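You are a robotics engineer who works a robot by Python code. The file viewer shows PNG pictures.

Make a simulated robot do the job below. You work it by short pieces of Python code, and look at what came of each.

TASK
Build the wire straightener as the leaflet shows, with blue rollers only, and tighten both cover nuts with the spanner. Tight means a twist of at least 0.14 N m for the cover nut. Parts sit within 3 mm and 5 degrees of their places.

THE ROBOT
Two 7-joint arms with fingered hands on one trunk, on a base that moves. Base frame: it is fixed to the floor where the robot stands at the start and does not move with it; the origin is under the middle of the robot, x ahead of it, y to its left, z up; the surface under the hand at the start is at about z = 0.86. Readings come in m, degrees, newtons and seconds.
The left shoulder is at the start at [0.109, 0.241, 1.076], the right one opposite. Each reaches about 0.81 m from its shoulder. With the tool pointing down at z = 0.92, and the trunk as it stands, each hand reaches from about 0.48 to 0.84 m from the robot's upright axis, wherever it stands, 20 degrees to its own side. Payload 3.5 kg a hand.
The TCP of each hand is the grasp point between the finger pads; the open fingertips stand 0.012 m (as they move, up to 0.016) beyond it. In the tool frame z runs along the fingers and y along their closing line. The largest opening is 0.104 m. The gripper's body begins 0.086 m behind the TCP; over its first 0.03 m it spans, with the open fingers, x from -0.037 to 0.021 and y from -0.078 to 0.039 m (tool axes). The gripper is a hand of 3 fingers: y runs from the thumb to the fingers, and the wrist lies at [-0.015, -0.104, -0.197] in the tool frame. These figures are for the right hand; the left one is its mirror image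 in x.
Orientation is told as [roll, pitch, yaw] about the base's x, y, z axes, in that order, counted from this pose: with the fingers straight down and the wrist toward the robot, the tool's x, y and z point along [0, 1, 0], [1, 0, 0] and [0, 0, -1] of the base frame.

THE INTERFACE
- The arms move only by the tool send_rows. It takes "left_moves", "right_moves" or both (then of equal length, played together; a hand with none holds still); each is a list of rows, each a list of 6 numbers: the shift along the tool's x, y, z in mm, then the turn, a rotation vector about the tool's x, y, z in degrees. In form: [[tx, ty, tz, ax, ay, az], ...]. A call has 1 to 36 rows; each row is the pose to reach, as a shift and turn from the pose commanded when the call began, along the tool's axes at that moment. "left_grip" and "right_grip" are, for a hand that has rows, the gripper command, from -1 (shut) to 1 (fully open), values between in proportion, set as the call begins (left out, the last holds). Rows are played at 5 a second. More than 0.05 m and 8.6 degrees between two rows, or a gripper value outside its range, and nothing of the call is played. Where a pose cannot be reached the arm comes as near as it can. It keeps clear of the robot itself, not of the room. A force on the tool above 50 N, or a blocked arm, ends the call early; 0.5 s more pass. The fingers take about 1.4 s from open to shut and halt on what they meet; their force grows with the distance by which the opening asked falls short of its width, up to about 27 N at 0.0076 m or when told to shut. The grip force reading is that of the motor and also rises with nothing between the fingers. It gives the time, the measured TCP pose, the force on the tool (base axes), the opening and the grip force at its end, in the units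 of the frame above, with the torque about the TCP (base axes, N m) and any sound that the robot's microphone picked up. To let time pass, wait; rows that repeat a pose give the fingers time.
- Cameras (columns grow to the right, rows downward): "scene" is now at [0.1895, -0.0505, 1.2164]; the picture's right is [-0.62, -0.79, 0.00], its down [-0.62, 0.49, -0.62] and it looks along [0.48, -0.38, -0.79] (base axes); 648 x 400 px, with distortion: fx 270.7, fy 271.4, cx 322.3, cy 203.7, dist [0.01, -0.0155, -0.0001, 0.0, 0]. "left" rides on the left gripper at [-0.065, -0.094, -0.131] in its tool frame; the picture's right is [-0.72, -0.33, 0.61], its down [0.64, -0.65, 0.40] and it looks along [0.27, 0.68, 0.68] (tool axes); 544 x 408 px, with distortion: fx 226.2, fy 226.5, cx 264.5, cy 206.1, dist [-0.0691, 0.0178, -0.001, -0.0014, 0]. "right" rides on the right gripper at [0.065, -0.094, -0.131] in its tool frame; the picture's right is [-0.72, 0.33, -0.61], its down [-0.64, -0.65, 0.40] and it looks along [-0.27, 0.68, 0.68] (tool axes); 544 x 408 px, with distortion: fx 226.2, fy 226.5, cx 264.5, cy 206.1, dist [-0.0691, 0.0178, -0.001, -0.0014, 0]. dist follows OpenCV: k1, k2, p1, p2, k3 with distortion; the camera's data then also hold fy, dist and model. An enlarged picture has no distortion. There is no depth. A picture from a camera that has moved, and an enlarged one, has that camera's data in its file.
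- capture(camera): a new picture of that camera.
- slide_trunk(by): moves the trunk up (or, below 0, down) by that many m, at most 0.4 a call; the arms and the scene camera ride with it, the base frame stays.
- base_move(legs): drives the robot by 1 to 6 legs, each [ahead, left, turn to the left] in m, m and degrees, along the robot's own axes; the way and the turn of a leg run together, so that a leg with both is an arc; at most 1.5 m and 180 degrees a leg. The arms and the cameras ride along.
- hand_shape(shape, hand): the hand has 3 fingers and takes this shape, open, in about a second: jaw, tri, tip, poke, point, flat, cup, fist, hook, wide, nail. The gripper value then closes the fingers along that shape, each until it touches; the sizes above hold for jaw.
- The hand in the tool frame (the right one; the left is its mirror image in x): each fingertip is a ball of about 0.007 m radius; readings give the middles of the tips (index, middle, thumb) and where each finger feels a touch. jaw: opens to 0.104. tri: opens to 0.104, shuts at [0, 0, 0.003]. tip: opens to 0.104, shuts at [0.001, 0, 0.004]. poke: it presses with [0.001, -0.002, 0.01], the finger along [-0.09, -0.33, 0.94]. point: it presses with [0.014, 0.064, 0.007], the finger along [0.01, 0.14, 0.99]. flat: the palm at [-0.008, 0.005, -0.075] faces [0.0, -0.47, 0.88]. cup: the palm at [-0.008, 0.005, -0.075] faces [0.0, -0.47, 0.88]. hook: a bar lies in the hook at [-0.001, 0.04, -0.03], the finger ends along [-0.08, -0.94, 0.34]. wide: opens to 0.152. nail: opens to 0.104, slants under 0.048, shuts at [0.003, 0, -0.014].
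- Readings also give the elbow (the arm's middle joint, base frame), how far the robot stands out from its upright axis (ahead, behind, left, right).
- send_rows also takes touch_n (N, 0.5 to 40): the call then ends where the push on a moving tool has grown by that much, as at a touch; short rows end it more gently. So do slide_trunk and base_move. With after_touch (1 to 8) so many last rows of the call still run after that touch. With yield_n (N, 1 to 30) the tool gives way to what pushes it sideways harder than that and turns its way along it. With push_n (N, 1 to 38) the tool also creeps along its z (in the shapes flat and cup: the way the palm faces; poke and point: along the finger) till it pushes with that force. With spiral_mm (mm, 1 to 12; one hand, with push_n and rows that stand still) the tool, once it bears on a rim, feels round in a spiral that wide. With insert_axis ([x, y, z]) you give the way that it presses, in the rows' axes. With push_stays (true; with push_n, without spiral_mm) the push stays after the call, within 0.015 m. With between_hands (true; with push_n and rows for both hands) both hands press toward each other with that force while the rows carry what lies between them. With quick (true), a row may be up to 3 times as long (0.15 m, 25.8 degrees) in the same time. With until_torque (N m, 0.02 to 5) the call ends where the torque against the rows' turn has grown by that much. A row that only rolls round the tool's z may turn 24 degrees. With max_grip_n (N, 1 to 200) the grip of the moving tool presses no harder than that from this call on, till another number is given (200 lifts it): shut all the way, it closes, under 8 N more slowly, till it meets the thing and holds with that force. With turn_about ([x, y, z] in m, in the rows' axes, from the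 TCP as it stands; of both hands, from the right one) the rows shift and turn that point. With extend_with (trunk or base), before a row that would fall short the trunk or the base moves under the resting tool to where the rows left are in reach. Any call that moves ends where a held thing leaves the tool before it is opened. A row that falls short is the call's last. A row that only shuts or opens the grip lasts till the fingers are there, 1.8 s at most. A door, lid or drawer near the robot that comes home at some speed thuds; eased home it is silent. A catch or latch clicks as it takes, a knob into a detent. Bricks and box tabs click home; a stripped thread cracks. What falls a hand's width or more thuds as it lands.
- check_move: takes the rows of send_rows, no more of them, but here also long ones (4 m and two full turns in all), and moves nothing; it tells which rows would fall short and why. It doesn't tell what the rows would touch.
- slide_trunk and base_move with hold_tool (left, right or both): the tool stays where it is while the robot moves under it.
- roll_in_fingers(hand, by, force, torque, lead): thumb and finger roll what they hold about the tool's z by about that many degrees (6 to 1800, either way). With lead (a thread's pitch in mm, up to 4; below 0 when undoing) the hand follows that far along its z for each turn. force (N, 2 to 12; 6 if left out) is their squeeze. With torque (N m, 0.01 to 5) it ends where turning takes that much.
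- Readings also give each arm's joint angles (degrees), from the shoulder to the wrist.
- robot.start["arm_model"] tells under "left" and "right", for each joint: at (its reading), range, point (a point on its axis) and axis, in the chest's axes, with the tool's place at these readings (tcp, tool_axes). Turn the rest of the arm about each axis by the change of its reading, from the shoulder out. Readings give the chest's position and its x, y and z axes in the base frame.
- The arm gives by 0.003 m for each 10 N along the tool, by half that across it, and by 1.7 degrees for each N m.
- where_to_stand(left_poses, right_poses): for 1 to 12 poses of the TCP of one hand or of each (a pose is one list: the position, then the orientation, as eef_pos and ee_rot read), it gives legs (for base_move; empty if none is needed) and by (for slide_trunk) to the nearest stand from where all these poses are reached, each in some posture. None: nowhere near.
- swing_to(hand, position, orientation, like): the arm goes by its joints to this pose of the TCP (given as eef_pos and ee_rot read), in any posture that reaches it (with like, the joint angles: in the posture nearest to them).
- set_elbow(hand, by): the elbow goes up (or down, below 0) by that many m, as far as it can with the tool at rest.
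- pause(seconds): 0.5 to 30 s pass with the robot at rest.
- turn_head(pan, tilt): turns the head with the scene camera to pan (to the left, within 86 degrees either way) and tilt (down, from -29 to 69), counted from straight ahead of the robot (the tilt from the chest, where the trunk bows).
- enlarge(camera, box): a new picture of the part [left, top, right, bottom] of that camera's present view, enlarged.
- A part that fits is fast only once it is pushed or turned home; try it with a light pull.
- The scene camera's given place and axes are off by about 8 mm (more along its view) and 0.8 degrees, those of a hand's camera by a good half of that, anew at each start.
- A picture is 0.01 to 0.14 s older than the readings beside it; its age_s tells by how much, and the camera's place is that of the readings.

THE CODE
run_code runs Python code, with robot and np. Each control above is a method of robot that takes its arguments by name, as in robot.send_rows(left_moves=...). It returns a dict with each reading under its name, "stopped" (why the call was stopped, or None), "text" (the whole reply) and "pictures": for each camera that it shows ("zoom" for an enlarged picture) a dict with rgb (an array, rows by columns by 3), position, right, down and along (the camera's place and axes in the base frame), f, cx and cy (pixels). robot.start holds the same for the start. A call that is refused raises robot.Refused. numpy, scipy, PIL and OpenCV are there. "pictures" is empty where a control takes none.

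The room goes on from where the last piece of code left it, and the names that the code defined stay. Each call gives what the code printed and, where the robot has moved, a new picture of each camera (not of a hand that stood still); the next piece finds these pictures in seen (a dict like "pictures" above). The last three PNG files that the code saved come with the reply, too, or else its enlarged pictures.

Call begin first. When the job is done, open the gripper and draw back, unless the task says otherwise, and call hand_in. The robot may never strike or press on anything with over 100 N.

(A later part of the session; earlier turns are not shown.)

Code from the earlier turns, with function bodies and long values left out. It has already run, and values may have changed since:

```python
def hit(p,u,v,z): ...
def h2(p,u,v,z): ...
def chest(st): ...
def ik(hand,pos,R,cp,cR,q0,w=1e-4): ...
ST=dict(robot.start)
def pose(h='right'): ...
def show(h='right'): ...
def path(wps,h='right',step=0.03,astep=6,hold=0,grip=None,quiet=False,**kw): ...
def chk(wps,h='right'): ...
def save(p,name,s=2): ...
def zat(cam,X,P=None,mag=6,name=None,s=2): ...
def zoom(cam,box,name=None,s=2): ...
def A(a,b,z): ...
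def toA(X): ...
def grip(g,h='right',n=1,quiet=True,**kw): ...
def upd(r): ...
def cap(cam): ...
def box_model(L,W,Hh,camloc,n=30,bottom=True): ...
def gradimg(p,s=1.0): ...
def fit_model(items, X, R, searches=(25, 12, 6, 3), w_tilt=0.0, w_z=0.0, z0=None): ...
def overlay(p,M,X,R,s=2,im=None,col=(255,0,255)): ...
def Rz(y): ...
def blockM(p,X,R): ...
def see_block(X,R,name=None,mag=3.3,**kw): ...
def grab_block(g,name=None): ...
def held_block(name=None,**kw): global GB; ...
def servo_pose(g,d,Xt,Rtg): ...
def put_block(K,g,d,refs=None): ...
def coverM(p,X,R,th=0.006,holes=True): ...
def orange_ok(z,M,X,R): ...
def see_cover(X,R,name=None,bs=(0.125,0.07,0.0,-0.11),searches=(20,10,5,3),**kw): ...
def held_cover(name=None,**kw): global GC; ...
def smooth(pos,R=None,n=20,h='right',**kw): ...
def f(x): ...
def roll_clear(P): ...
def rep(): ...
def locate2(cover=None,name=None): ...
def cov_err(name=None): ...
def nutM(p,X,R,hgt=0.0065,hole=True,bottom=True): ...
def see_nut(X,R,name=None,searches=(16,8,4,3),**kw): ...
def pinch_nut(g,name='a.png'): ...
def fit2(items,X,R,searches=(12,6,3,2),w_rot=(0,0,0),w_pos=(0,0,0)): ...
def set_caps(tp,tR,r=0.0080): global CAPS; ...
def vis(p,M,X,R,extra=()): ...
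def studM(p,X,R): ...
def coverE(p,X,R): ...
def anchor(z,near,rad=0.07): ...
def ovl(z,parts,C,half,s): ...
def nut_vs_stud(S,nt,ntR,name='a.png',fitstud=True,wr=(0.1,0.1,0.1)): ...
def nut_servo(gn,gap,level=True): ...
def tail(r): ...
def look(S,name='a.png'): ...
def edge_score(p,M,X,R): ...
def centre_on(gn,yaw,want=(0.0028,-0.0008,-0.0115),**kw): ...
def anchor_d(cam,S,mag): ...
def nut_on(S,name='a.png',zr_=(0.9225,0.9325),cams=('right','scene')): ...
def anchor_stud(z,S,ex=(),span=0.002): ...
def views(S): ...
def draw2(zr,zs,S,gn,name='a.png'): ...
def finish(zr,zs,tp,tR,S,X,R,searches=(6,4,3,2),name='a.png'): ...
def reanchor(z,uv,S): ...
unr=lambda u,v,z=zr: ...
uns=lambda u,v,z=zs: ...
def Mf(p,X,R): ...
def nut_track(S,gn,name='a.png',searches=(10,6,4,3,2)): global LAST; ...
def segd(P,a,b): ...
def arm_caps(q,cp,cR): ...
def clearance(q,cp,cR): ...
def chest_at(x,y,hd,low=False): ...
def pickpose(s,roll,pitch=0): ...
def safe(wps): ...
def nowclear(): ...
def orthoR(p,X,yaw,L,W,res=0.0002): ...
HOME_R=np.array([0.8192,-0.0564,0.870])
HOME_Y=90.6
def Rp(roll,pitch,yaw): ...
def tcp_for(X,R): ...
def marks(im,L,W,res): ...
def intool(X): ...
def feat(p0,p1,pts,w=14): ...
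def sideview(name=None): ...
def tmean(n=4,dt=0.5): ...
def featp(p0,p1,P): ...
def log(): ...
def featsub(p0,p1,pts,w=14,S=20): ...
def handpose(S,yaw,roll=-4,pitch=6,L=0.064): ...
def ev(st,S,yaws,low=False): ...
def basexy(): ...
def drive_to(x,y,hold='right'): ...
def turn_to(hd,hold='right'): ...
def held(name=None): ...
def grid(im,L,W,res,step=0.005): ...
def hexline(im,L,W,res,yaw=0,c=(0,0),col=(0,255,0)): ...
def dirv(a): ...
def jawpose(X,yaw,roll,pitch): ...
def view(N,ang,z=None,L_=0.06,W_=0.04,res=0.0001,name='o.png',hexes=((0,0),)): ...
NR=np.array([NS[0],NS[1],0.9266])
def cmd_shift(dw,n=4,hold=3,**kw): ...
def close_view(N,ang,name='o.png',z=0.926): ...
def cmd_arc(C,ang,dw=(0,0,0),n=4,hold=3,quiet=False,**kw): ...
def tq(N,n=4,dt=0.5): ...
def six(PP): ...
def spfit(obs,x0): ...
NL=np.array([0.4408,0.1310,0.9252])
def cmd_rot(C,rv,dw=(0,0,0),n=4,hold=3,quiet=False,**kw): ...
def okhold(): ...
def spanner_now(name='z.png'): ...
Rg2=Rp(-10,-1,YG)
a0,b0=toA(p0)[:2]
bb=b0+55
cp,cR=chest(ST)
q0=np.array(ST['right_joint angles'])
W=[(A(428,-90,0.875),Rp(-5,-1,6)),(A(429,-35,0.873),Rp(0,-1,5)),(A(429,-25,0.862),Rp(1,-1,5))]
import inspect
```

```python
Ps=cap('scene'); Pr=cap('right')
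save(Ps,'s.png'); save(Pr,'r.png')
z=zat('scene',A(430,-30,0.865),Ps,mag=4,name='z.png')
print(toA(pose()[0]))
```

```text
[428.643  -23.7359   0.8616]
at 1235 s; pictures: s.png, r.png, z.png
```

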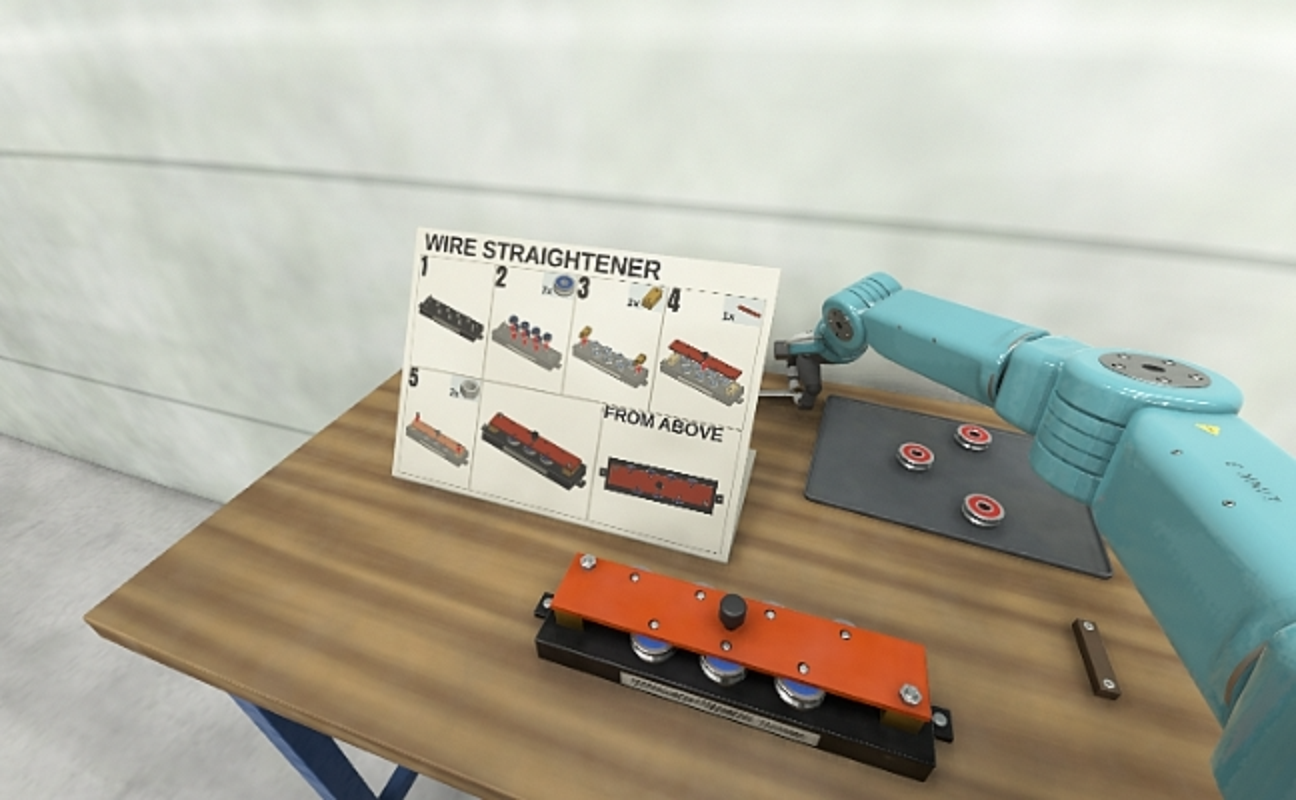

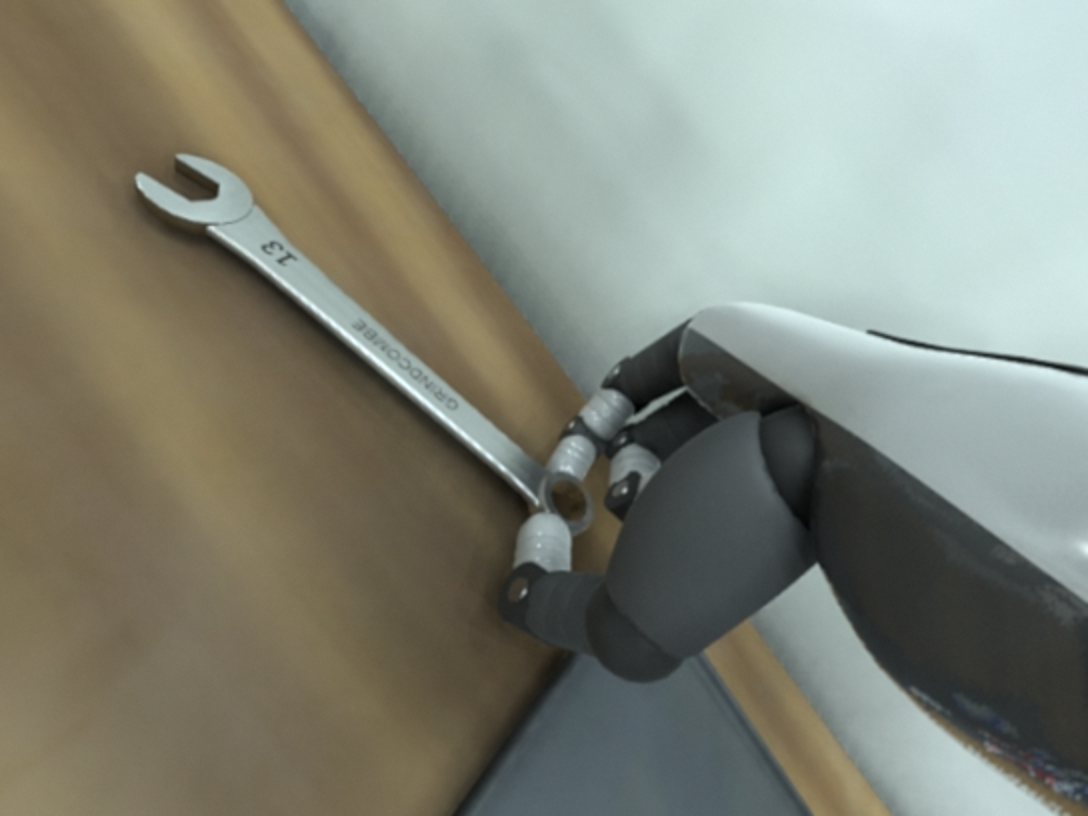

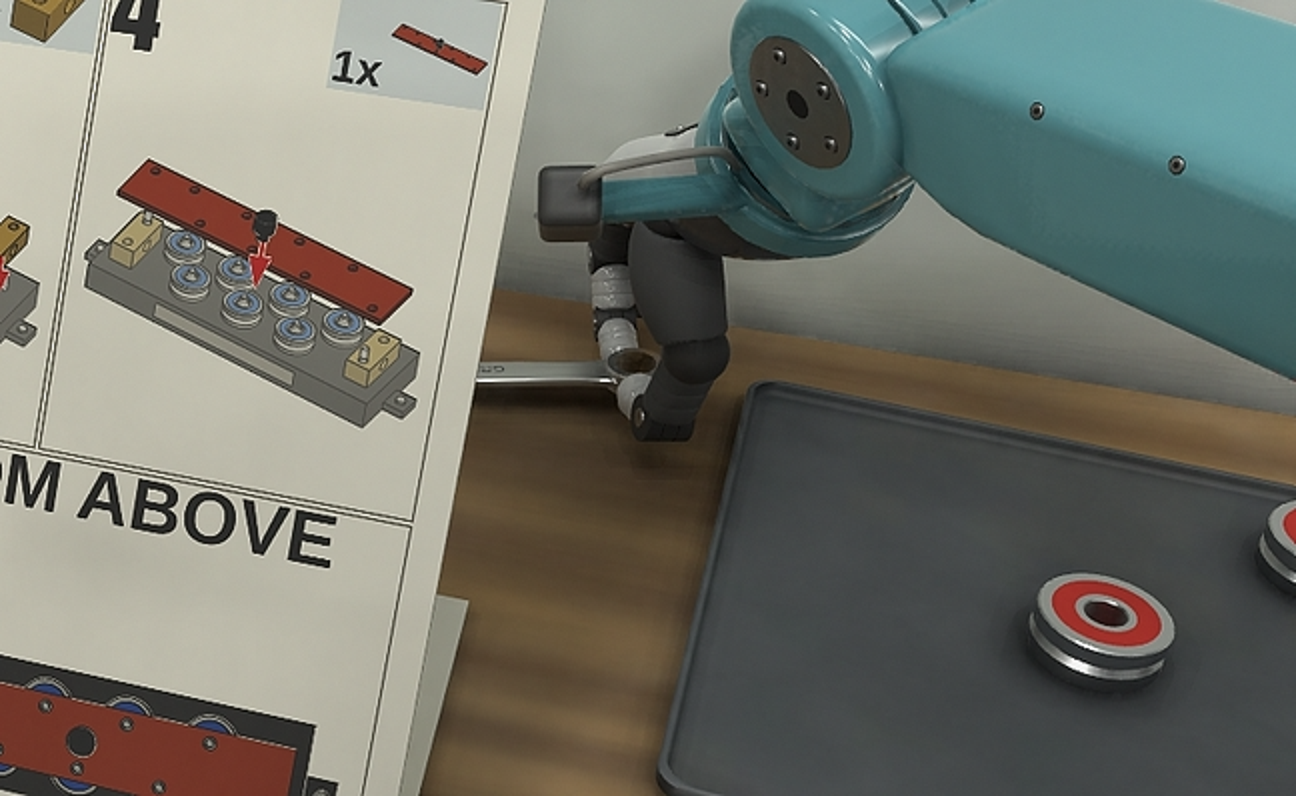

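```python
w=[(A(429.5,8,0.860),Rp(2.5,-1,5.5))]
safe(w); chk(w)
path(w,step=0.008,touch_n=2.5)
print(toA(pose()[0]))
Ps=cap('scene'); Pr=cap('right')
save(Pr,'r.png')
z=zat('scene',A(430,-10,0.865),Ps,mag=4,name='z.png')
```

```text
leaflet clearance 50 cam
every row is in reach
right fingertips at the last pose, as now bent (base frame): [[0.823, -0.084, 0.874], [0.807, -0.1, 0.916], [0.793, -0.087, 0.875]]
t=1236.4 pos [0.8109, -0.0875, 0.862] rot [2.4, -1.0, 5.8] F [-0.2, 0.0, -0.8] T [0.02, -0.01, 0.01] w 0.0131 g 4.6 q [ 87.  45. -81.  41.  70. -46.  28.] stop None
[429.9779   7.8289   0.862 ]
at 1236 s; pictures: scene, right, r.png, z.png
```

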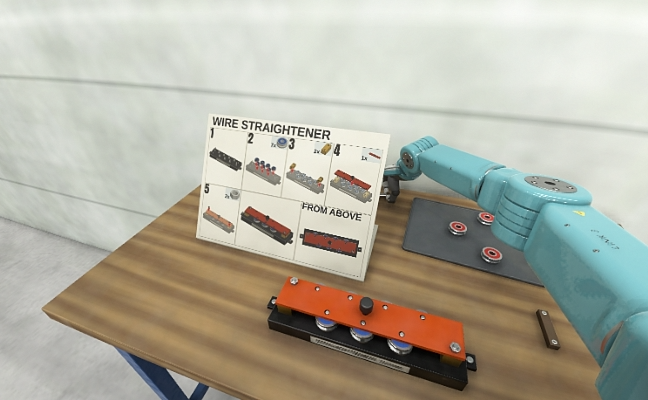

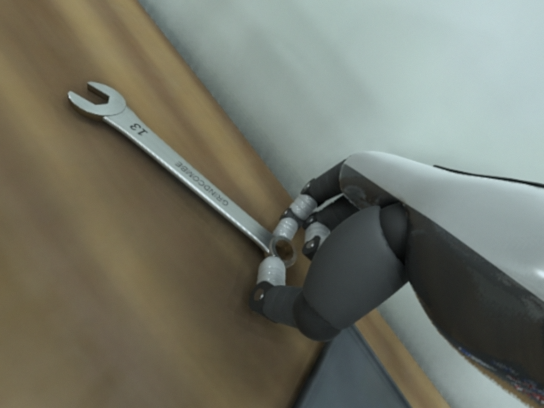

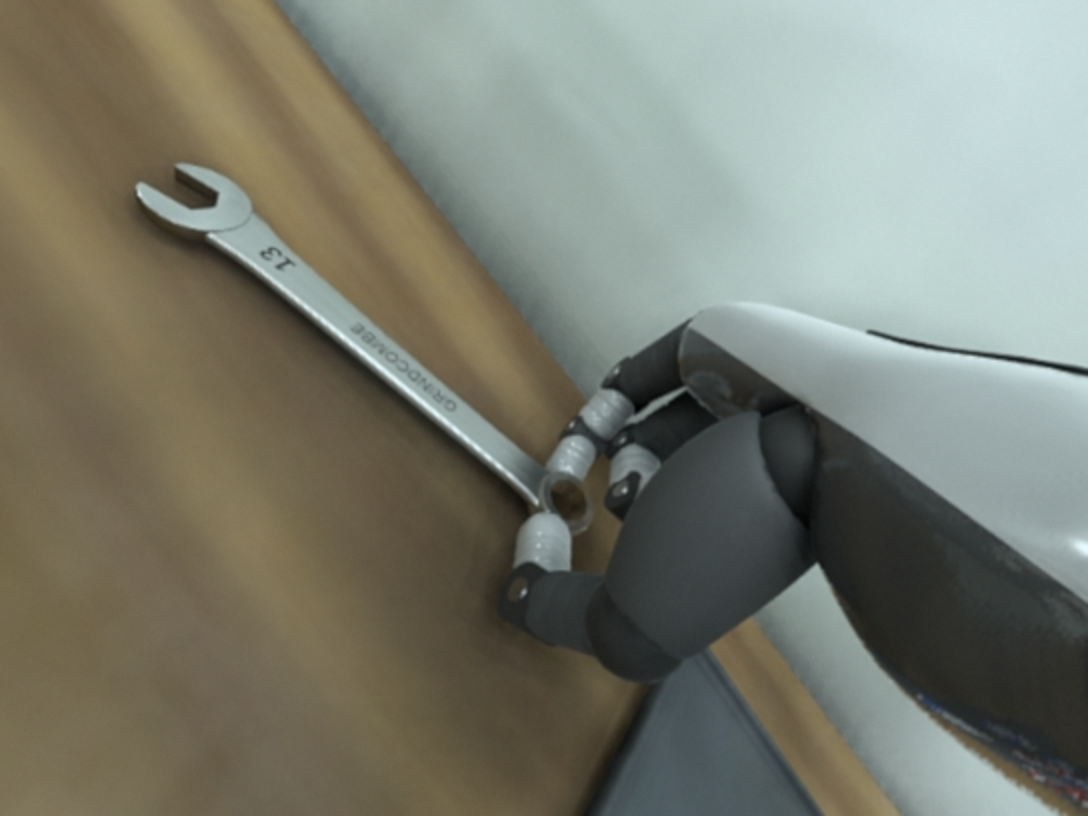

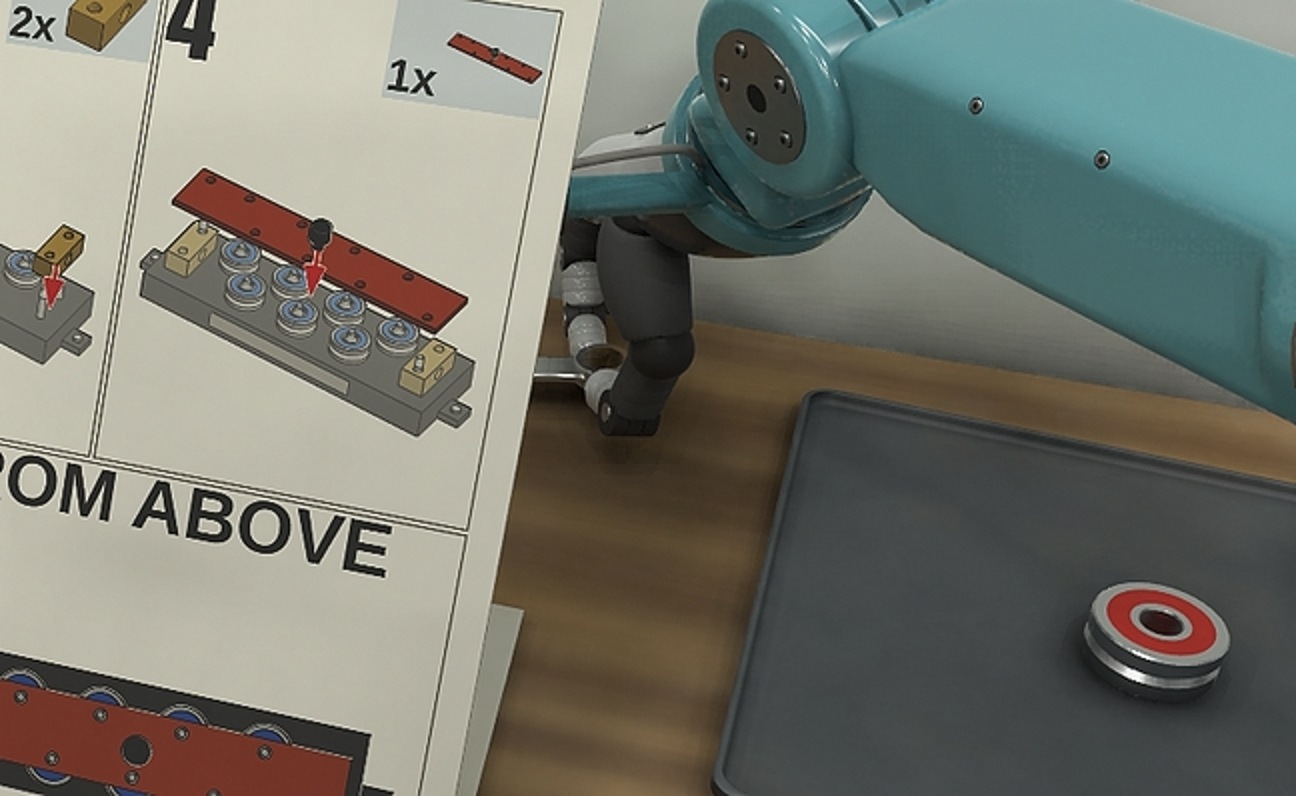

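```python
w=[(A(430,37,0.858),Rp(4,-1,6))]
safe(w); chk(w)
path(w,step=0.008,touch_n=2.5)
print(toA(pose()[0]))
Pr=cap('right')
save(Pr,'r.png')
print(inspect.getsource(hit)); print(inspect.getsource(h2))
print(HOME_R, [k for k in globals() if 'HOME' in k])
```

```text
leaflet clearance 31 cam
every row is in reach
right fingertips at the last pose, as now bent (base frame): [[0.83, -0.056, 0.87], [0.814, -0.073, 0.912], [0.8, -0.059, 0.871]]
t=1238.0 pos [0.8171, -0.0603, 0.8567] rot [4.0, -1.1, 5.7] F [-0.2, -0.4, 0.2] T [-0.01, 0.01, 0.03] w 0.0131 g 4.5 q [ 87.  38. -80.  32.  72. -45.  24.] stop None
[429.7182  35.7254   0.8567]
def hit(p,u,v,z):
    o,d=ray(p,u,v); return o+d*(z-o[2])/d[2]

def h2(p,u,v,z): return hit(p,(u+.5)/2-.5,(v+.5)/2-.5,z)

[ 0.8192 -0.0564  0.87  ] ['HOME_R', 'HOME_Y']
at 1238 s; pictures: scene, right, r.png
```

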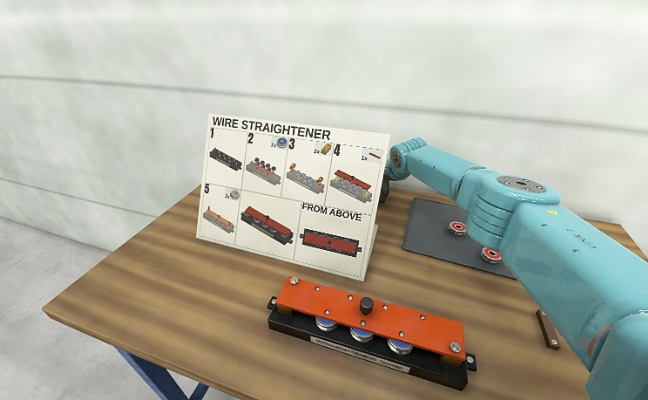

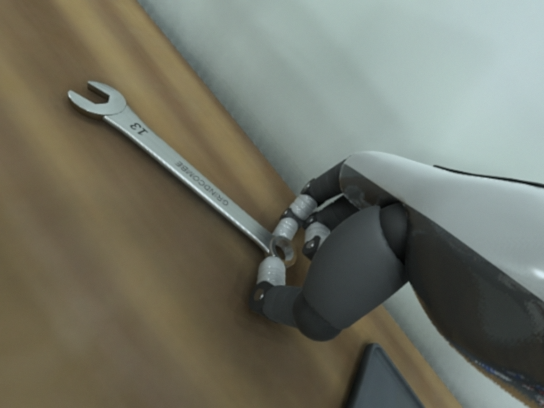

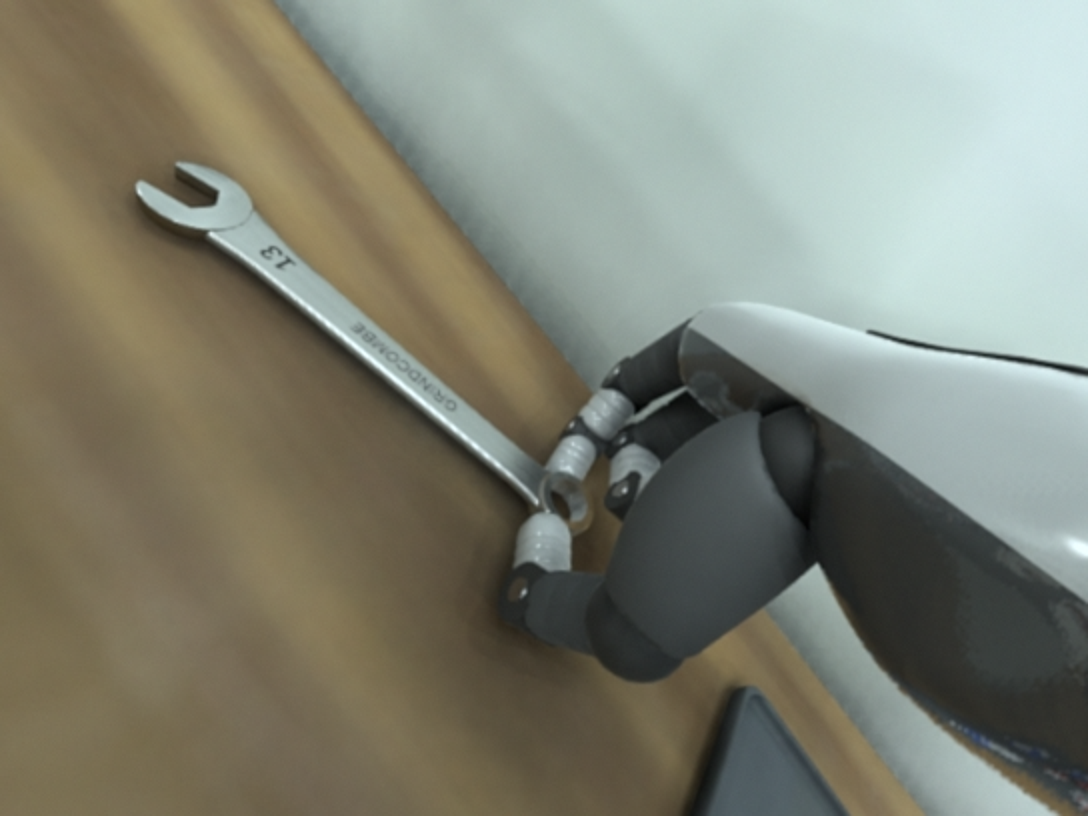

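```python
hd=h2(Pr,215,210,0.865); rg=h2(Pr,567,498,0.875)
print(hd,rg,np.degrees(np.arctan2(*(hd-rg)[[1,0]])),HOME_Y)
p,R=pose()
path([(p+[0,0,-0.003],None)],step=0.001,touch_n=1.0)
r=grip(-0.62,n=2,quiet=False)
r=grip(-0.45,n=2,quiet=False)
print(r['text'][-900:])
Pr=cap('right'); save(Pr,'r.png')
```

```text
[0.817  0.0848 0.865 ] [ 0.8164 -0.0581  0.875 ] 89.75891948547907 90.6
t=1238.9 pos [0.8178, -0.0604, 0.8533] rot [4.0, -1.1, 5.7] F [1.5, -0.5, -1.4] T [-0.02, -0.02, 0.03] w 0.0131 g 4.7 q [ 87.  38. -80.  32.  72. -45.  24.] stop None
t=1240.4 pos [0.8177, -0.0603, 0.8535] rot [4.0, -1.1, 5.7] F [-0.3, 0.7, 0.1] T [0.04, -0.01, 0.02] w 0.0199 g 0.1 q [ 87.  38. -80.  32.  72. -45.  24.] stop None
t=1241.2 pos [0.8177, -0.0603, 0.8535] rot [4.0, -1.1, 5.7] F [1.5, -0.2, -0.2] T [-0.01, 0.03, 0.03] w 0.0278 g 0.1 q [ 87.  38. -80.  32.  72. -45.  24.] stop None
les: [68.5, 111.2, -47.9, 117.1, 140.7, -85.3, -73.7]
left_elbow: [-0.2917, 0.4696, 1.2056]
right_eef_pos: [0.8177, -0.0603, 0.8535]
right_ee_rot: [4.0, -1.1, 5.7]
right_ft_force: [1.5, -0.2, -0.2]
right_mean force: [0.04, -0.08, -0.04]
right_wrist_torque: [-0.01, 0.03, 0.03]
right_width: 0.0278
right_gripper_force: 0.1
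right_shape: nail
right_fingertips: [[0.0022, 0.0214, -0.013], [-0.0097, -0.0038, -0.0472], [0.0021, -0.0222, -0.0157]]
right_joint angles: [86.7, 37.9, -79.5, 31.5, 71.9, -45.0, 23.7]
right_elbow: [0.4475, -0.1831, 1.0895]
right joints allow a turn about the tool's z of: [30.0, -10.0]
trunk travel left (down, up): [-0.242, 0.512]
robot x, y, heading: [-0.0418, -0.0016, 30.1]
stands out: [0.773, 0.24, 0.594, 0.527]
chest position: [0.0128, 0.0339, 1.1469]
chest axes: [[0.8523, 0.4918, -0.1784], [-0.4998, 0.8662, 0.0], [0.1545, 0.0892, 0.984]]
head pan, tilt: [-24.9, 35.0]
at 1241 s; pictures: scene, right, r.png
```

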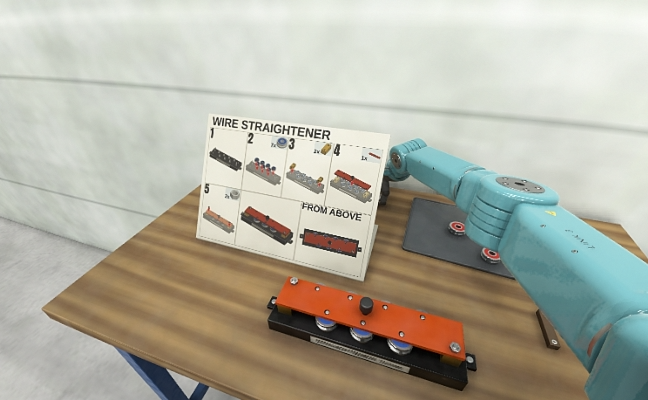

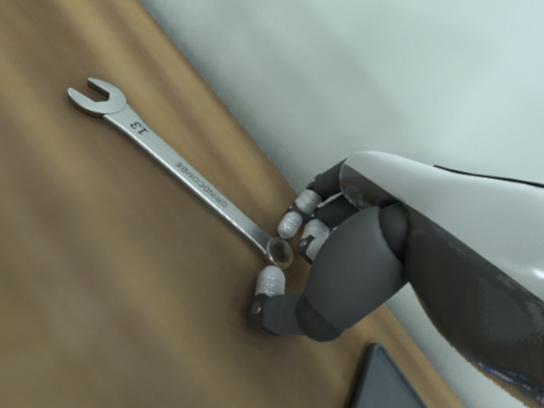

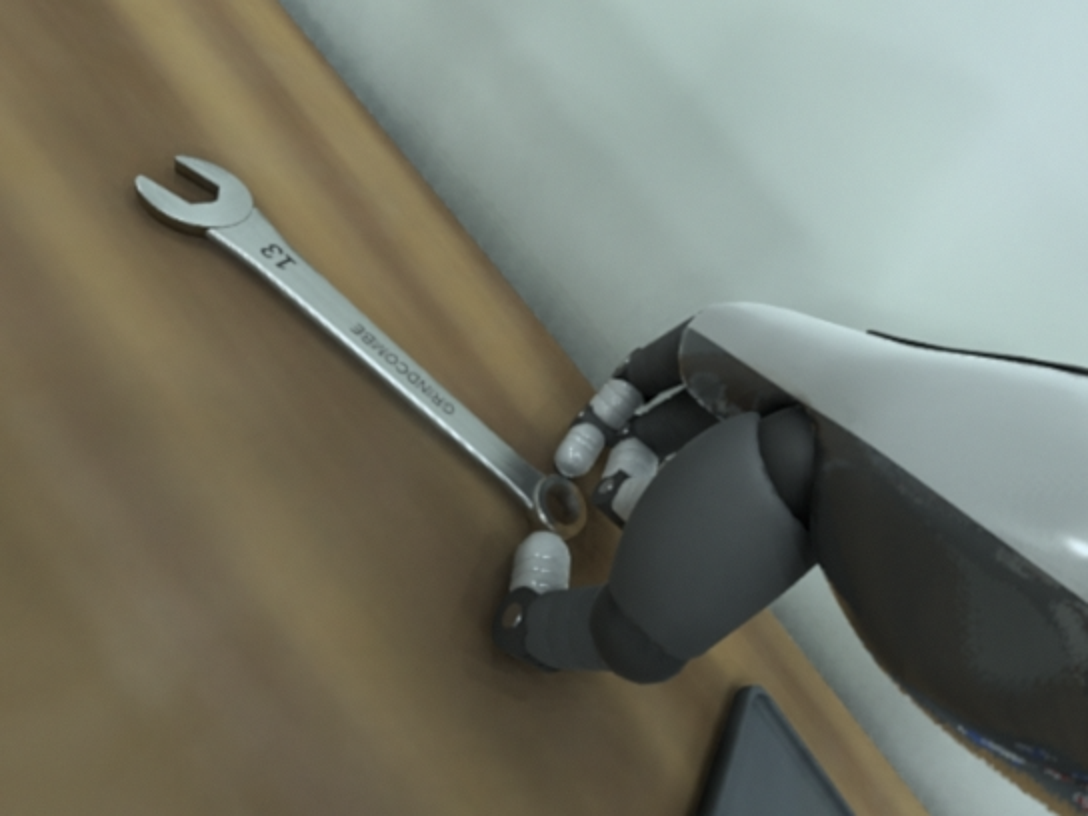

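```python
p,R=pose()
w=[(p+[0,0,0.02],None)]
safe(w); chk(w)
path(w,step=0.005,touch_n=3)
Pr=cap('right'); save(Pr,'r.png')
```

```text
leaflet clearance 31 cam
every row is in reach
right fingertips at the last pose, as now bent (base frame): [[0.837, -0.056, 0.887], [0.813, -0.072, 0.92], [0.794, -0.061, 0.888]]
t=1242.4 pos [0.8172, -0.0598, 0.8739] rot [4.0, -1.1, 5.7] F [0.1, 0.3, 0.2] T [-0.02, 0.0, -0.01] w 0.0278 g 0.0 q [ 88.  40. -79.  35.  71. -48.  25.] stop None
at 1242 s; pictures: scene, right, r.png
```

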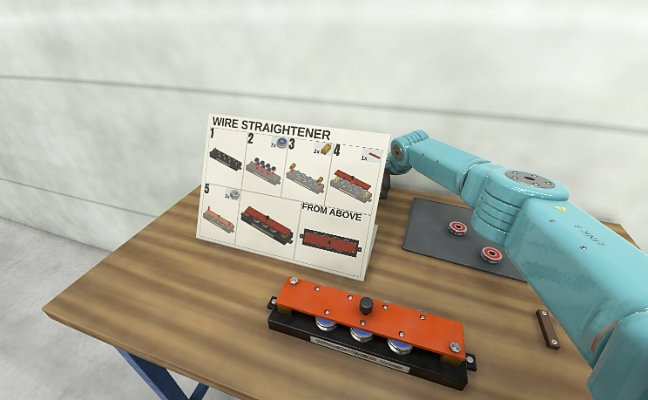

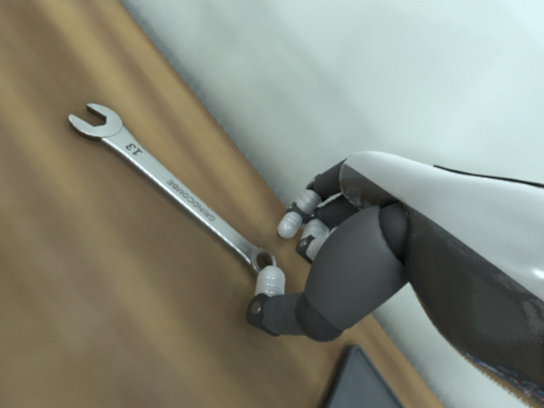

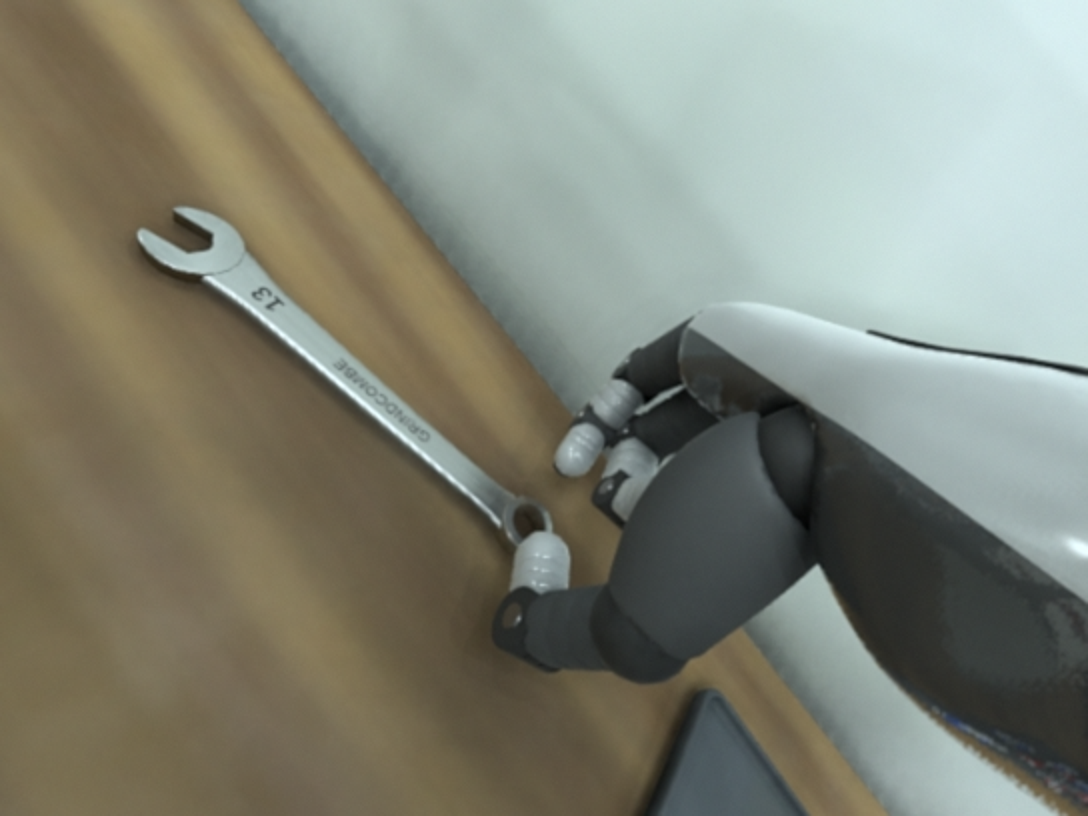

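```python
hd=h2(Pr,212,255,0.865); rg=h2(Pr,527,523,0.870)
print(hd,rg,np.degrees(np.arctan2(*(hd-rg)[[1,0]])),'home',HOME_R,HOME_Y)
w=[(A(426,0,0.882),Rp(2,-1,5)),(A(420,-70,0.895),Rp(0,0,5))]
safe(w); chk(w)
path(w,step=0.012,touch_n=5)
w=[(A(350,-130,0.97),Rp(0,0,5))]
safe(w); chk(w)
path(w,step=0.015,touch_n=5)
```

```text
[0.8155 0.0826 0.865 ] [ 0.8137 -0.0587  0.87  ] 89.30059829673948 home [ 0.8192 -0.0564  0.87  ] 90.6
leaflet clearance 37 cam
every row is in reach
right fingertips at the last pose, as now bent (base frame): [[0.803, -0.157, 0.908], [0.78, -0.17, 0.942], [0.761, -0.161, 0.91]]
t=1247.2 pos [0.7825, -0.1612, 0.8949] rot [0.0, -0.4, 5.4] F [-0.3, -0.8, -0.6] T [0.0, 0.01, 0.0] w 0.0278 g 0.1 q [ 89.  60. -82.  60.  68. -52.  30.] stop None
leaflet clearance 55 cam
every row is in reach
right fingertips at the last pose, as now bent (base frame): [[0.723, -0.199, 0.983], [0.699, -0.212, 1.017], [0.68, -0.202, 0.985]]
t=1252.3 pos [0.702, -0.2012, 0.9703] rot [0.0, 0.2, 5.0] F [-0.2, -0.1, -0.5] T [-0.03, -0.01, 0.01] w 0.0278 g 0.0 q [ 93.  80. -78.  89.  67. -65.  38.] stop None
at 1252 s; pictures: scene, right
```

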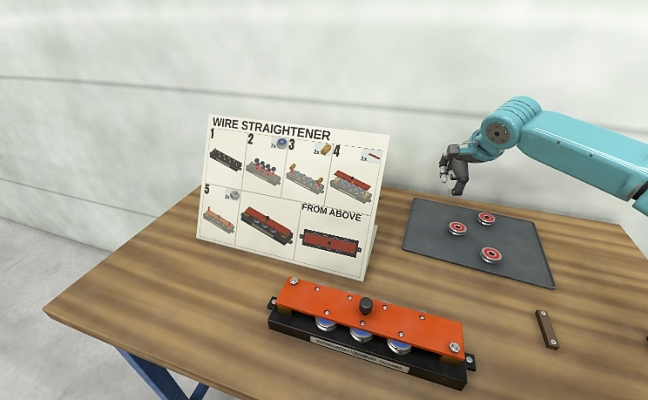

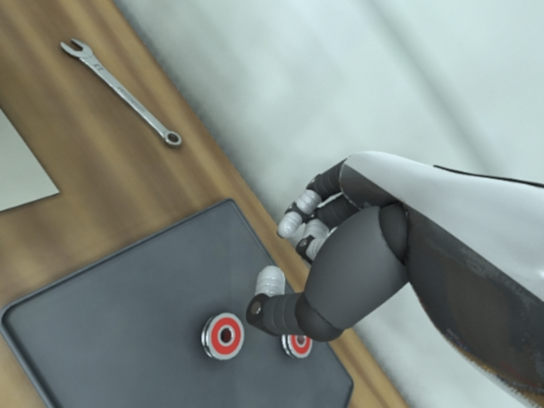

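```python
z=zoom('scene',[255,255,490,400],'z1.png')
z=zoom('scene',[185,105,410,285],'z2.png')
z=zoom('scene',[232,195,372,281],'z3.png')
```

```text
at 1252 s; pictures: z1.png, z2.png, z3.png
```

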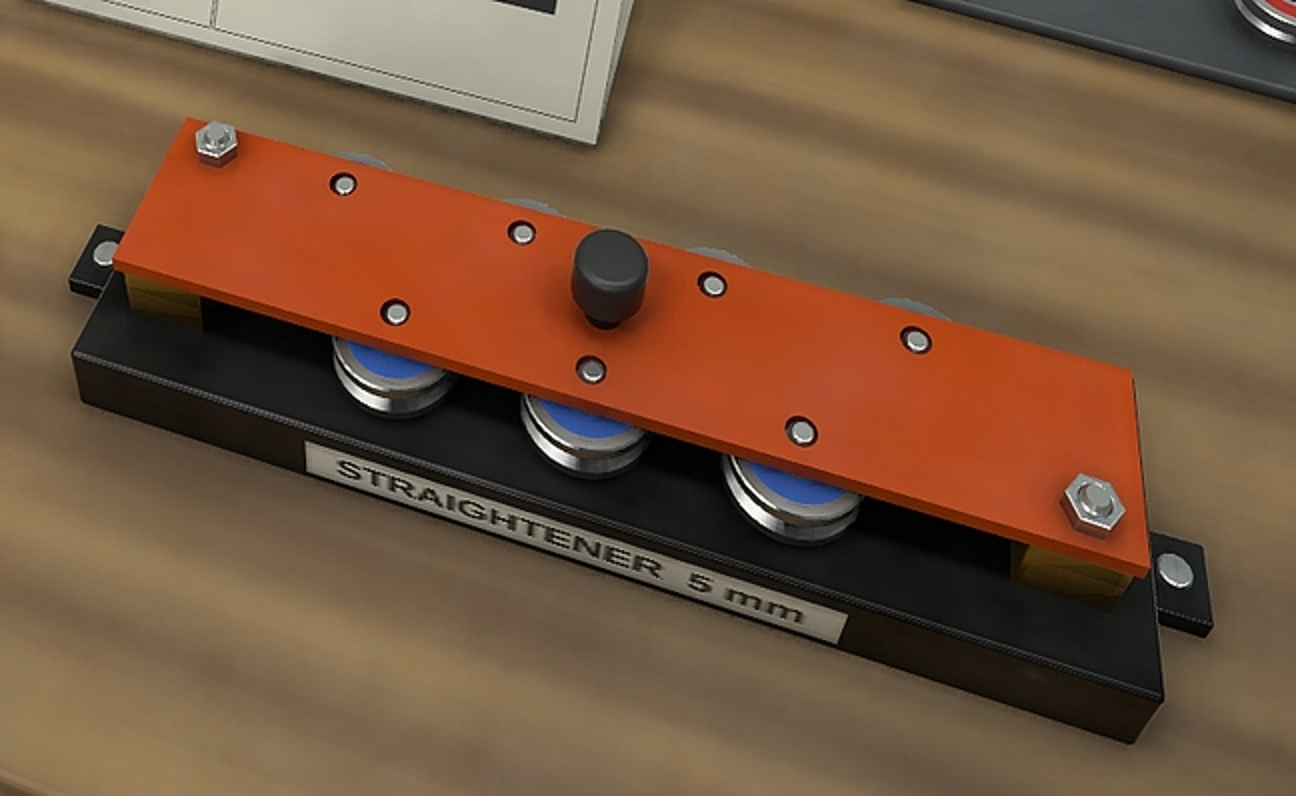

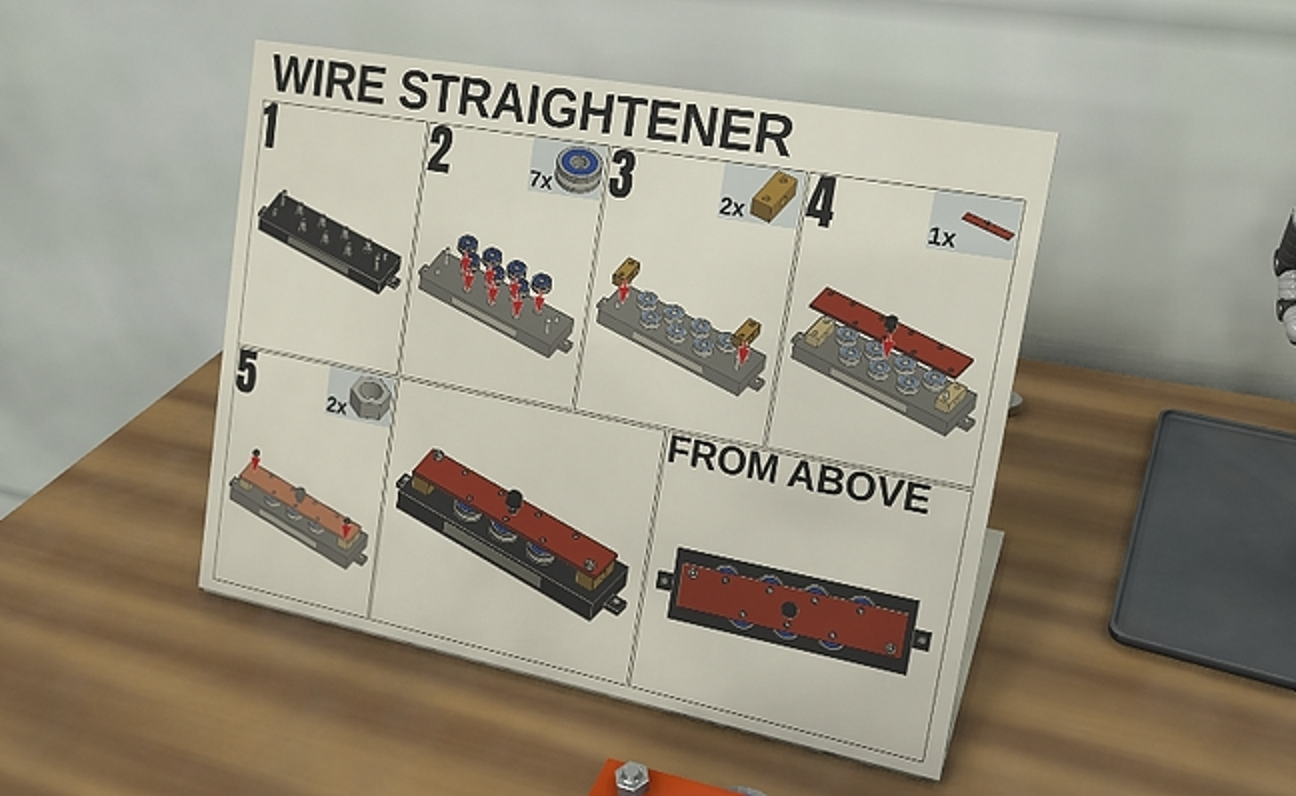

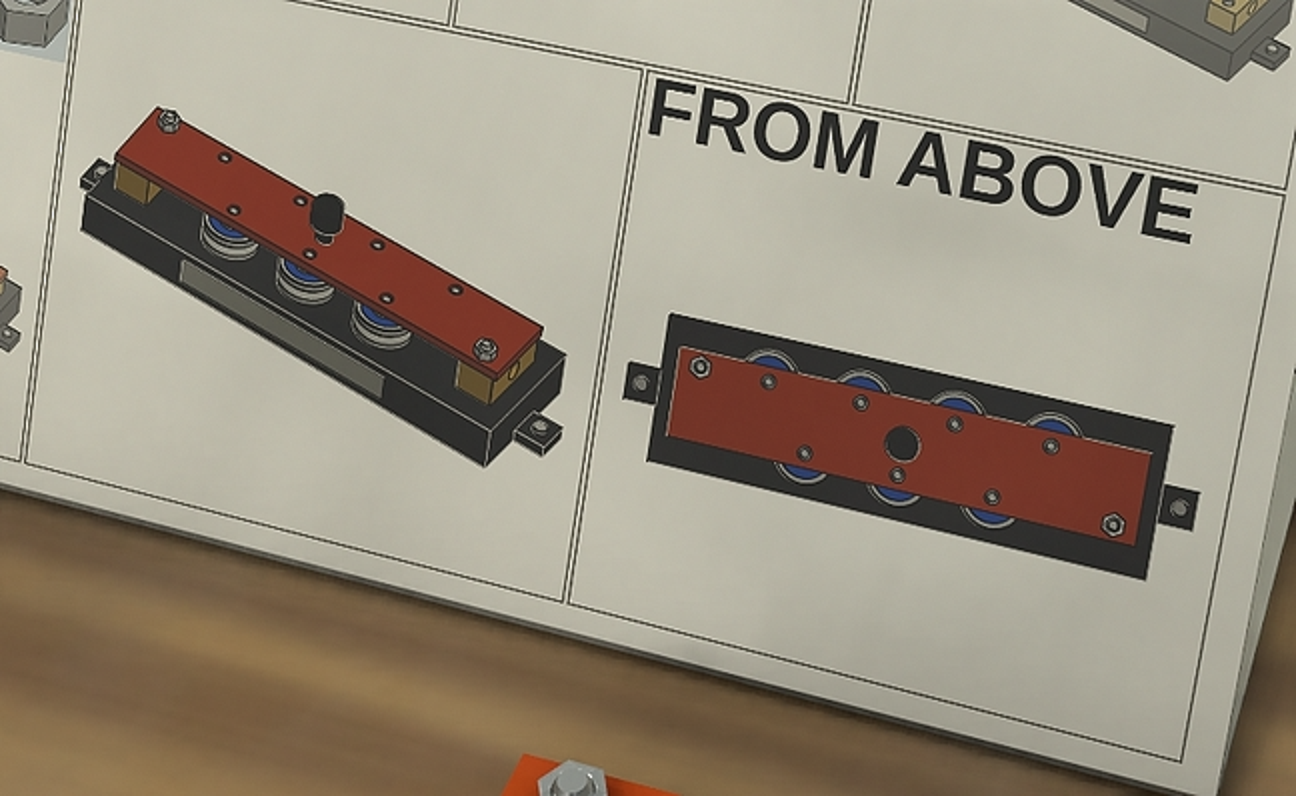

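```python
w=[(A(270,-220,1.03),Rp(0,0,0))]
try: safe(w)
except AssertionError as e: print('ik',e)
c=chk(w)
if 'every row is in reach' in c['text']:
    path(w,step=0.015,touch_n=6)
    grip(1,n=3,quiet=False,max_grip_n=200)
print(ST['left_width'],ST['left_eef_pos'],ST['left_ft_force'])
print(NR,NL)
```

```text
leaflet clearance 110 cam
every row is in reach
right fingertips at the last pose, as now bent (base frame): [[0.623, -0.271, 1.043], [0.598, -0.282, 1.077], [0.58, -0.271, 1.045]]
t=1258.1 pos [0.6025, -0.2734, 1.0305] rot [0.0, 0.1, -0.3] F [0.1, -0.4, -0.2] T [0.01, -0.01, 0.02] w 0.0278 g 0.1 q [ 97. 101. -70. 111.  73. -76.  40.] stop None
t=1259.8 pos [0.6028, -0.2733, 1.0302] rot [0.0, 0.2, -0.3] F [-0.1, -0.6, -0.9] T [0.02, 0.02, -0.02] w 0.1004 g 0.0 q [ 97. 101. -70. 110.  73. -76.  40.] stop None
0.1037 [0.0068, 0.4939, 1.0459] [-0.8, 0.2, 0.5]
[ 0.3404 -0.1225  0.9266] [0.4408 0.131  0.9252]
at 1260 s; pictures: scene, right
```

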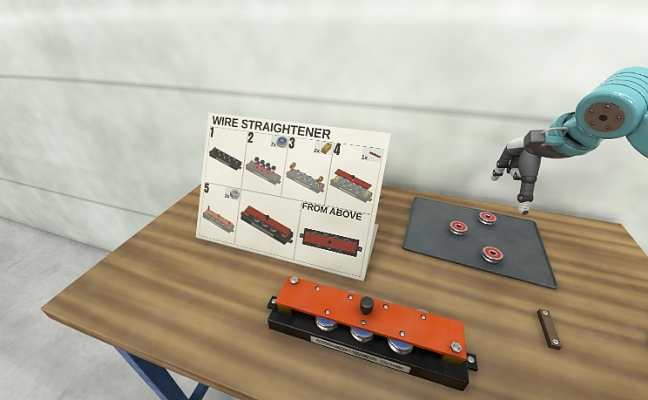

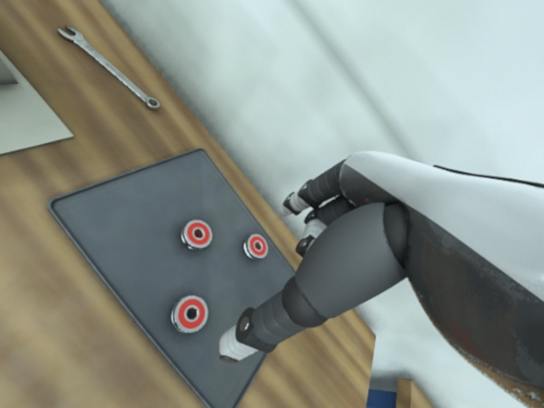

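```python
ims=[]
for N,ang in ((NR,73),(NL,16)):
    ps=zat('scene',np.array(N),mag=10)
    ims.append(grid(orthoR(ps,np.array([N[0],N[1],0.926]),ang,0.04,0.034,0.000066),0.04,0.034,0.000066))
save(np.hstack(ims),'o.png',1.1)
r=upd(robot.pause(seconds=1)); show('right'); show('left')
```

```text
t=1260.8 pos [0.6027, -0.2733, 1.0302] rot [0.0, 0.2, -0.3] F [-0.2, -0.7, 0.7] T [0.01, 0.0, 0.0] w 0.1004 g 0.0 q [ 97. 101. -70. 110.  73. -76.  40.] stop None
t=1260.8 pos [0.0068, 0.4939, 1.0459] rot [-0.5, 0.2, -54.8] F [-0.4, 0.0, -0.6] T [-0.02, 0.01, -0.01] w 0.1037 g 0.0 q [ 69. 111. -48. 117. 141. -86. -74.] stop None
at 1261 s; pictures: scene, o.png
```

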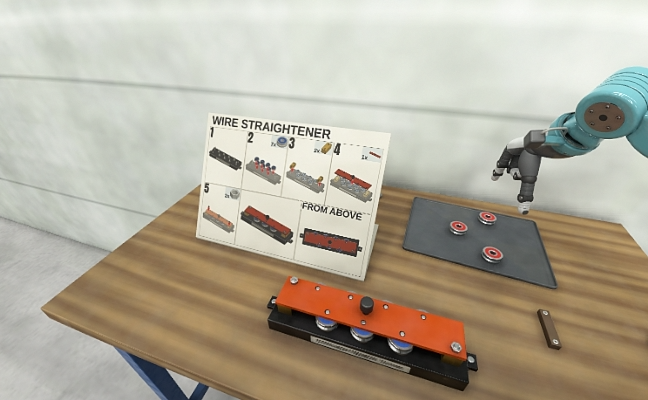

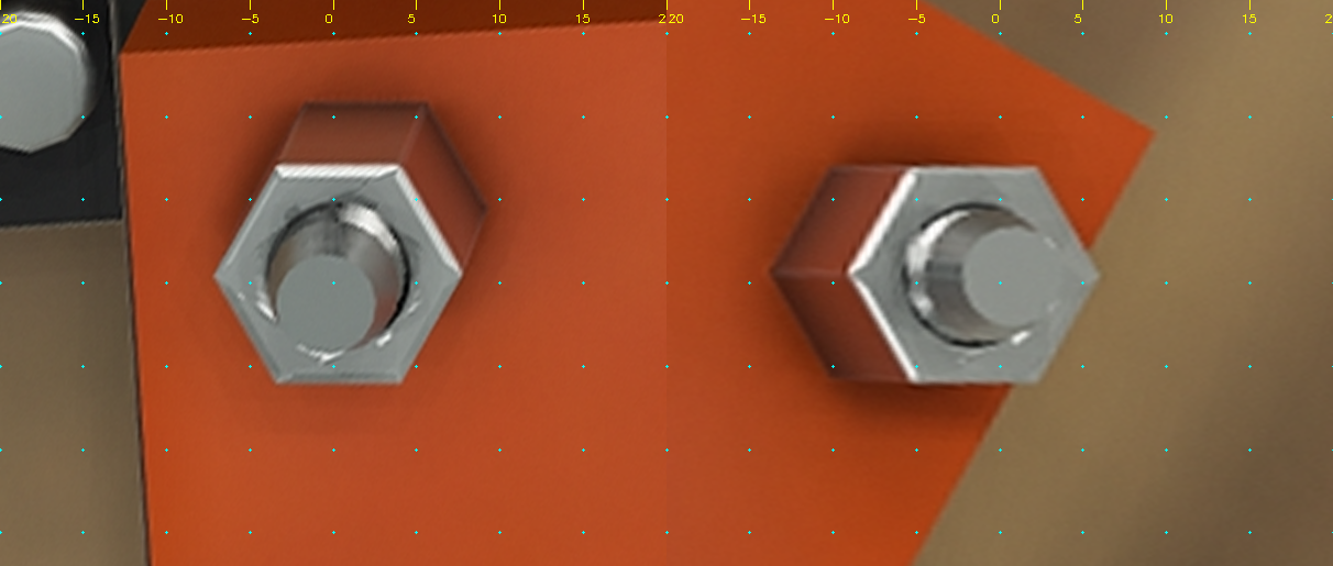

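Request:
hand_in()

```text
Handed in.
```

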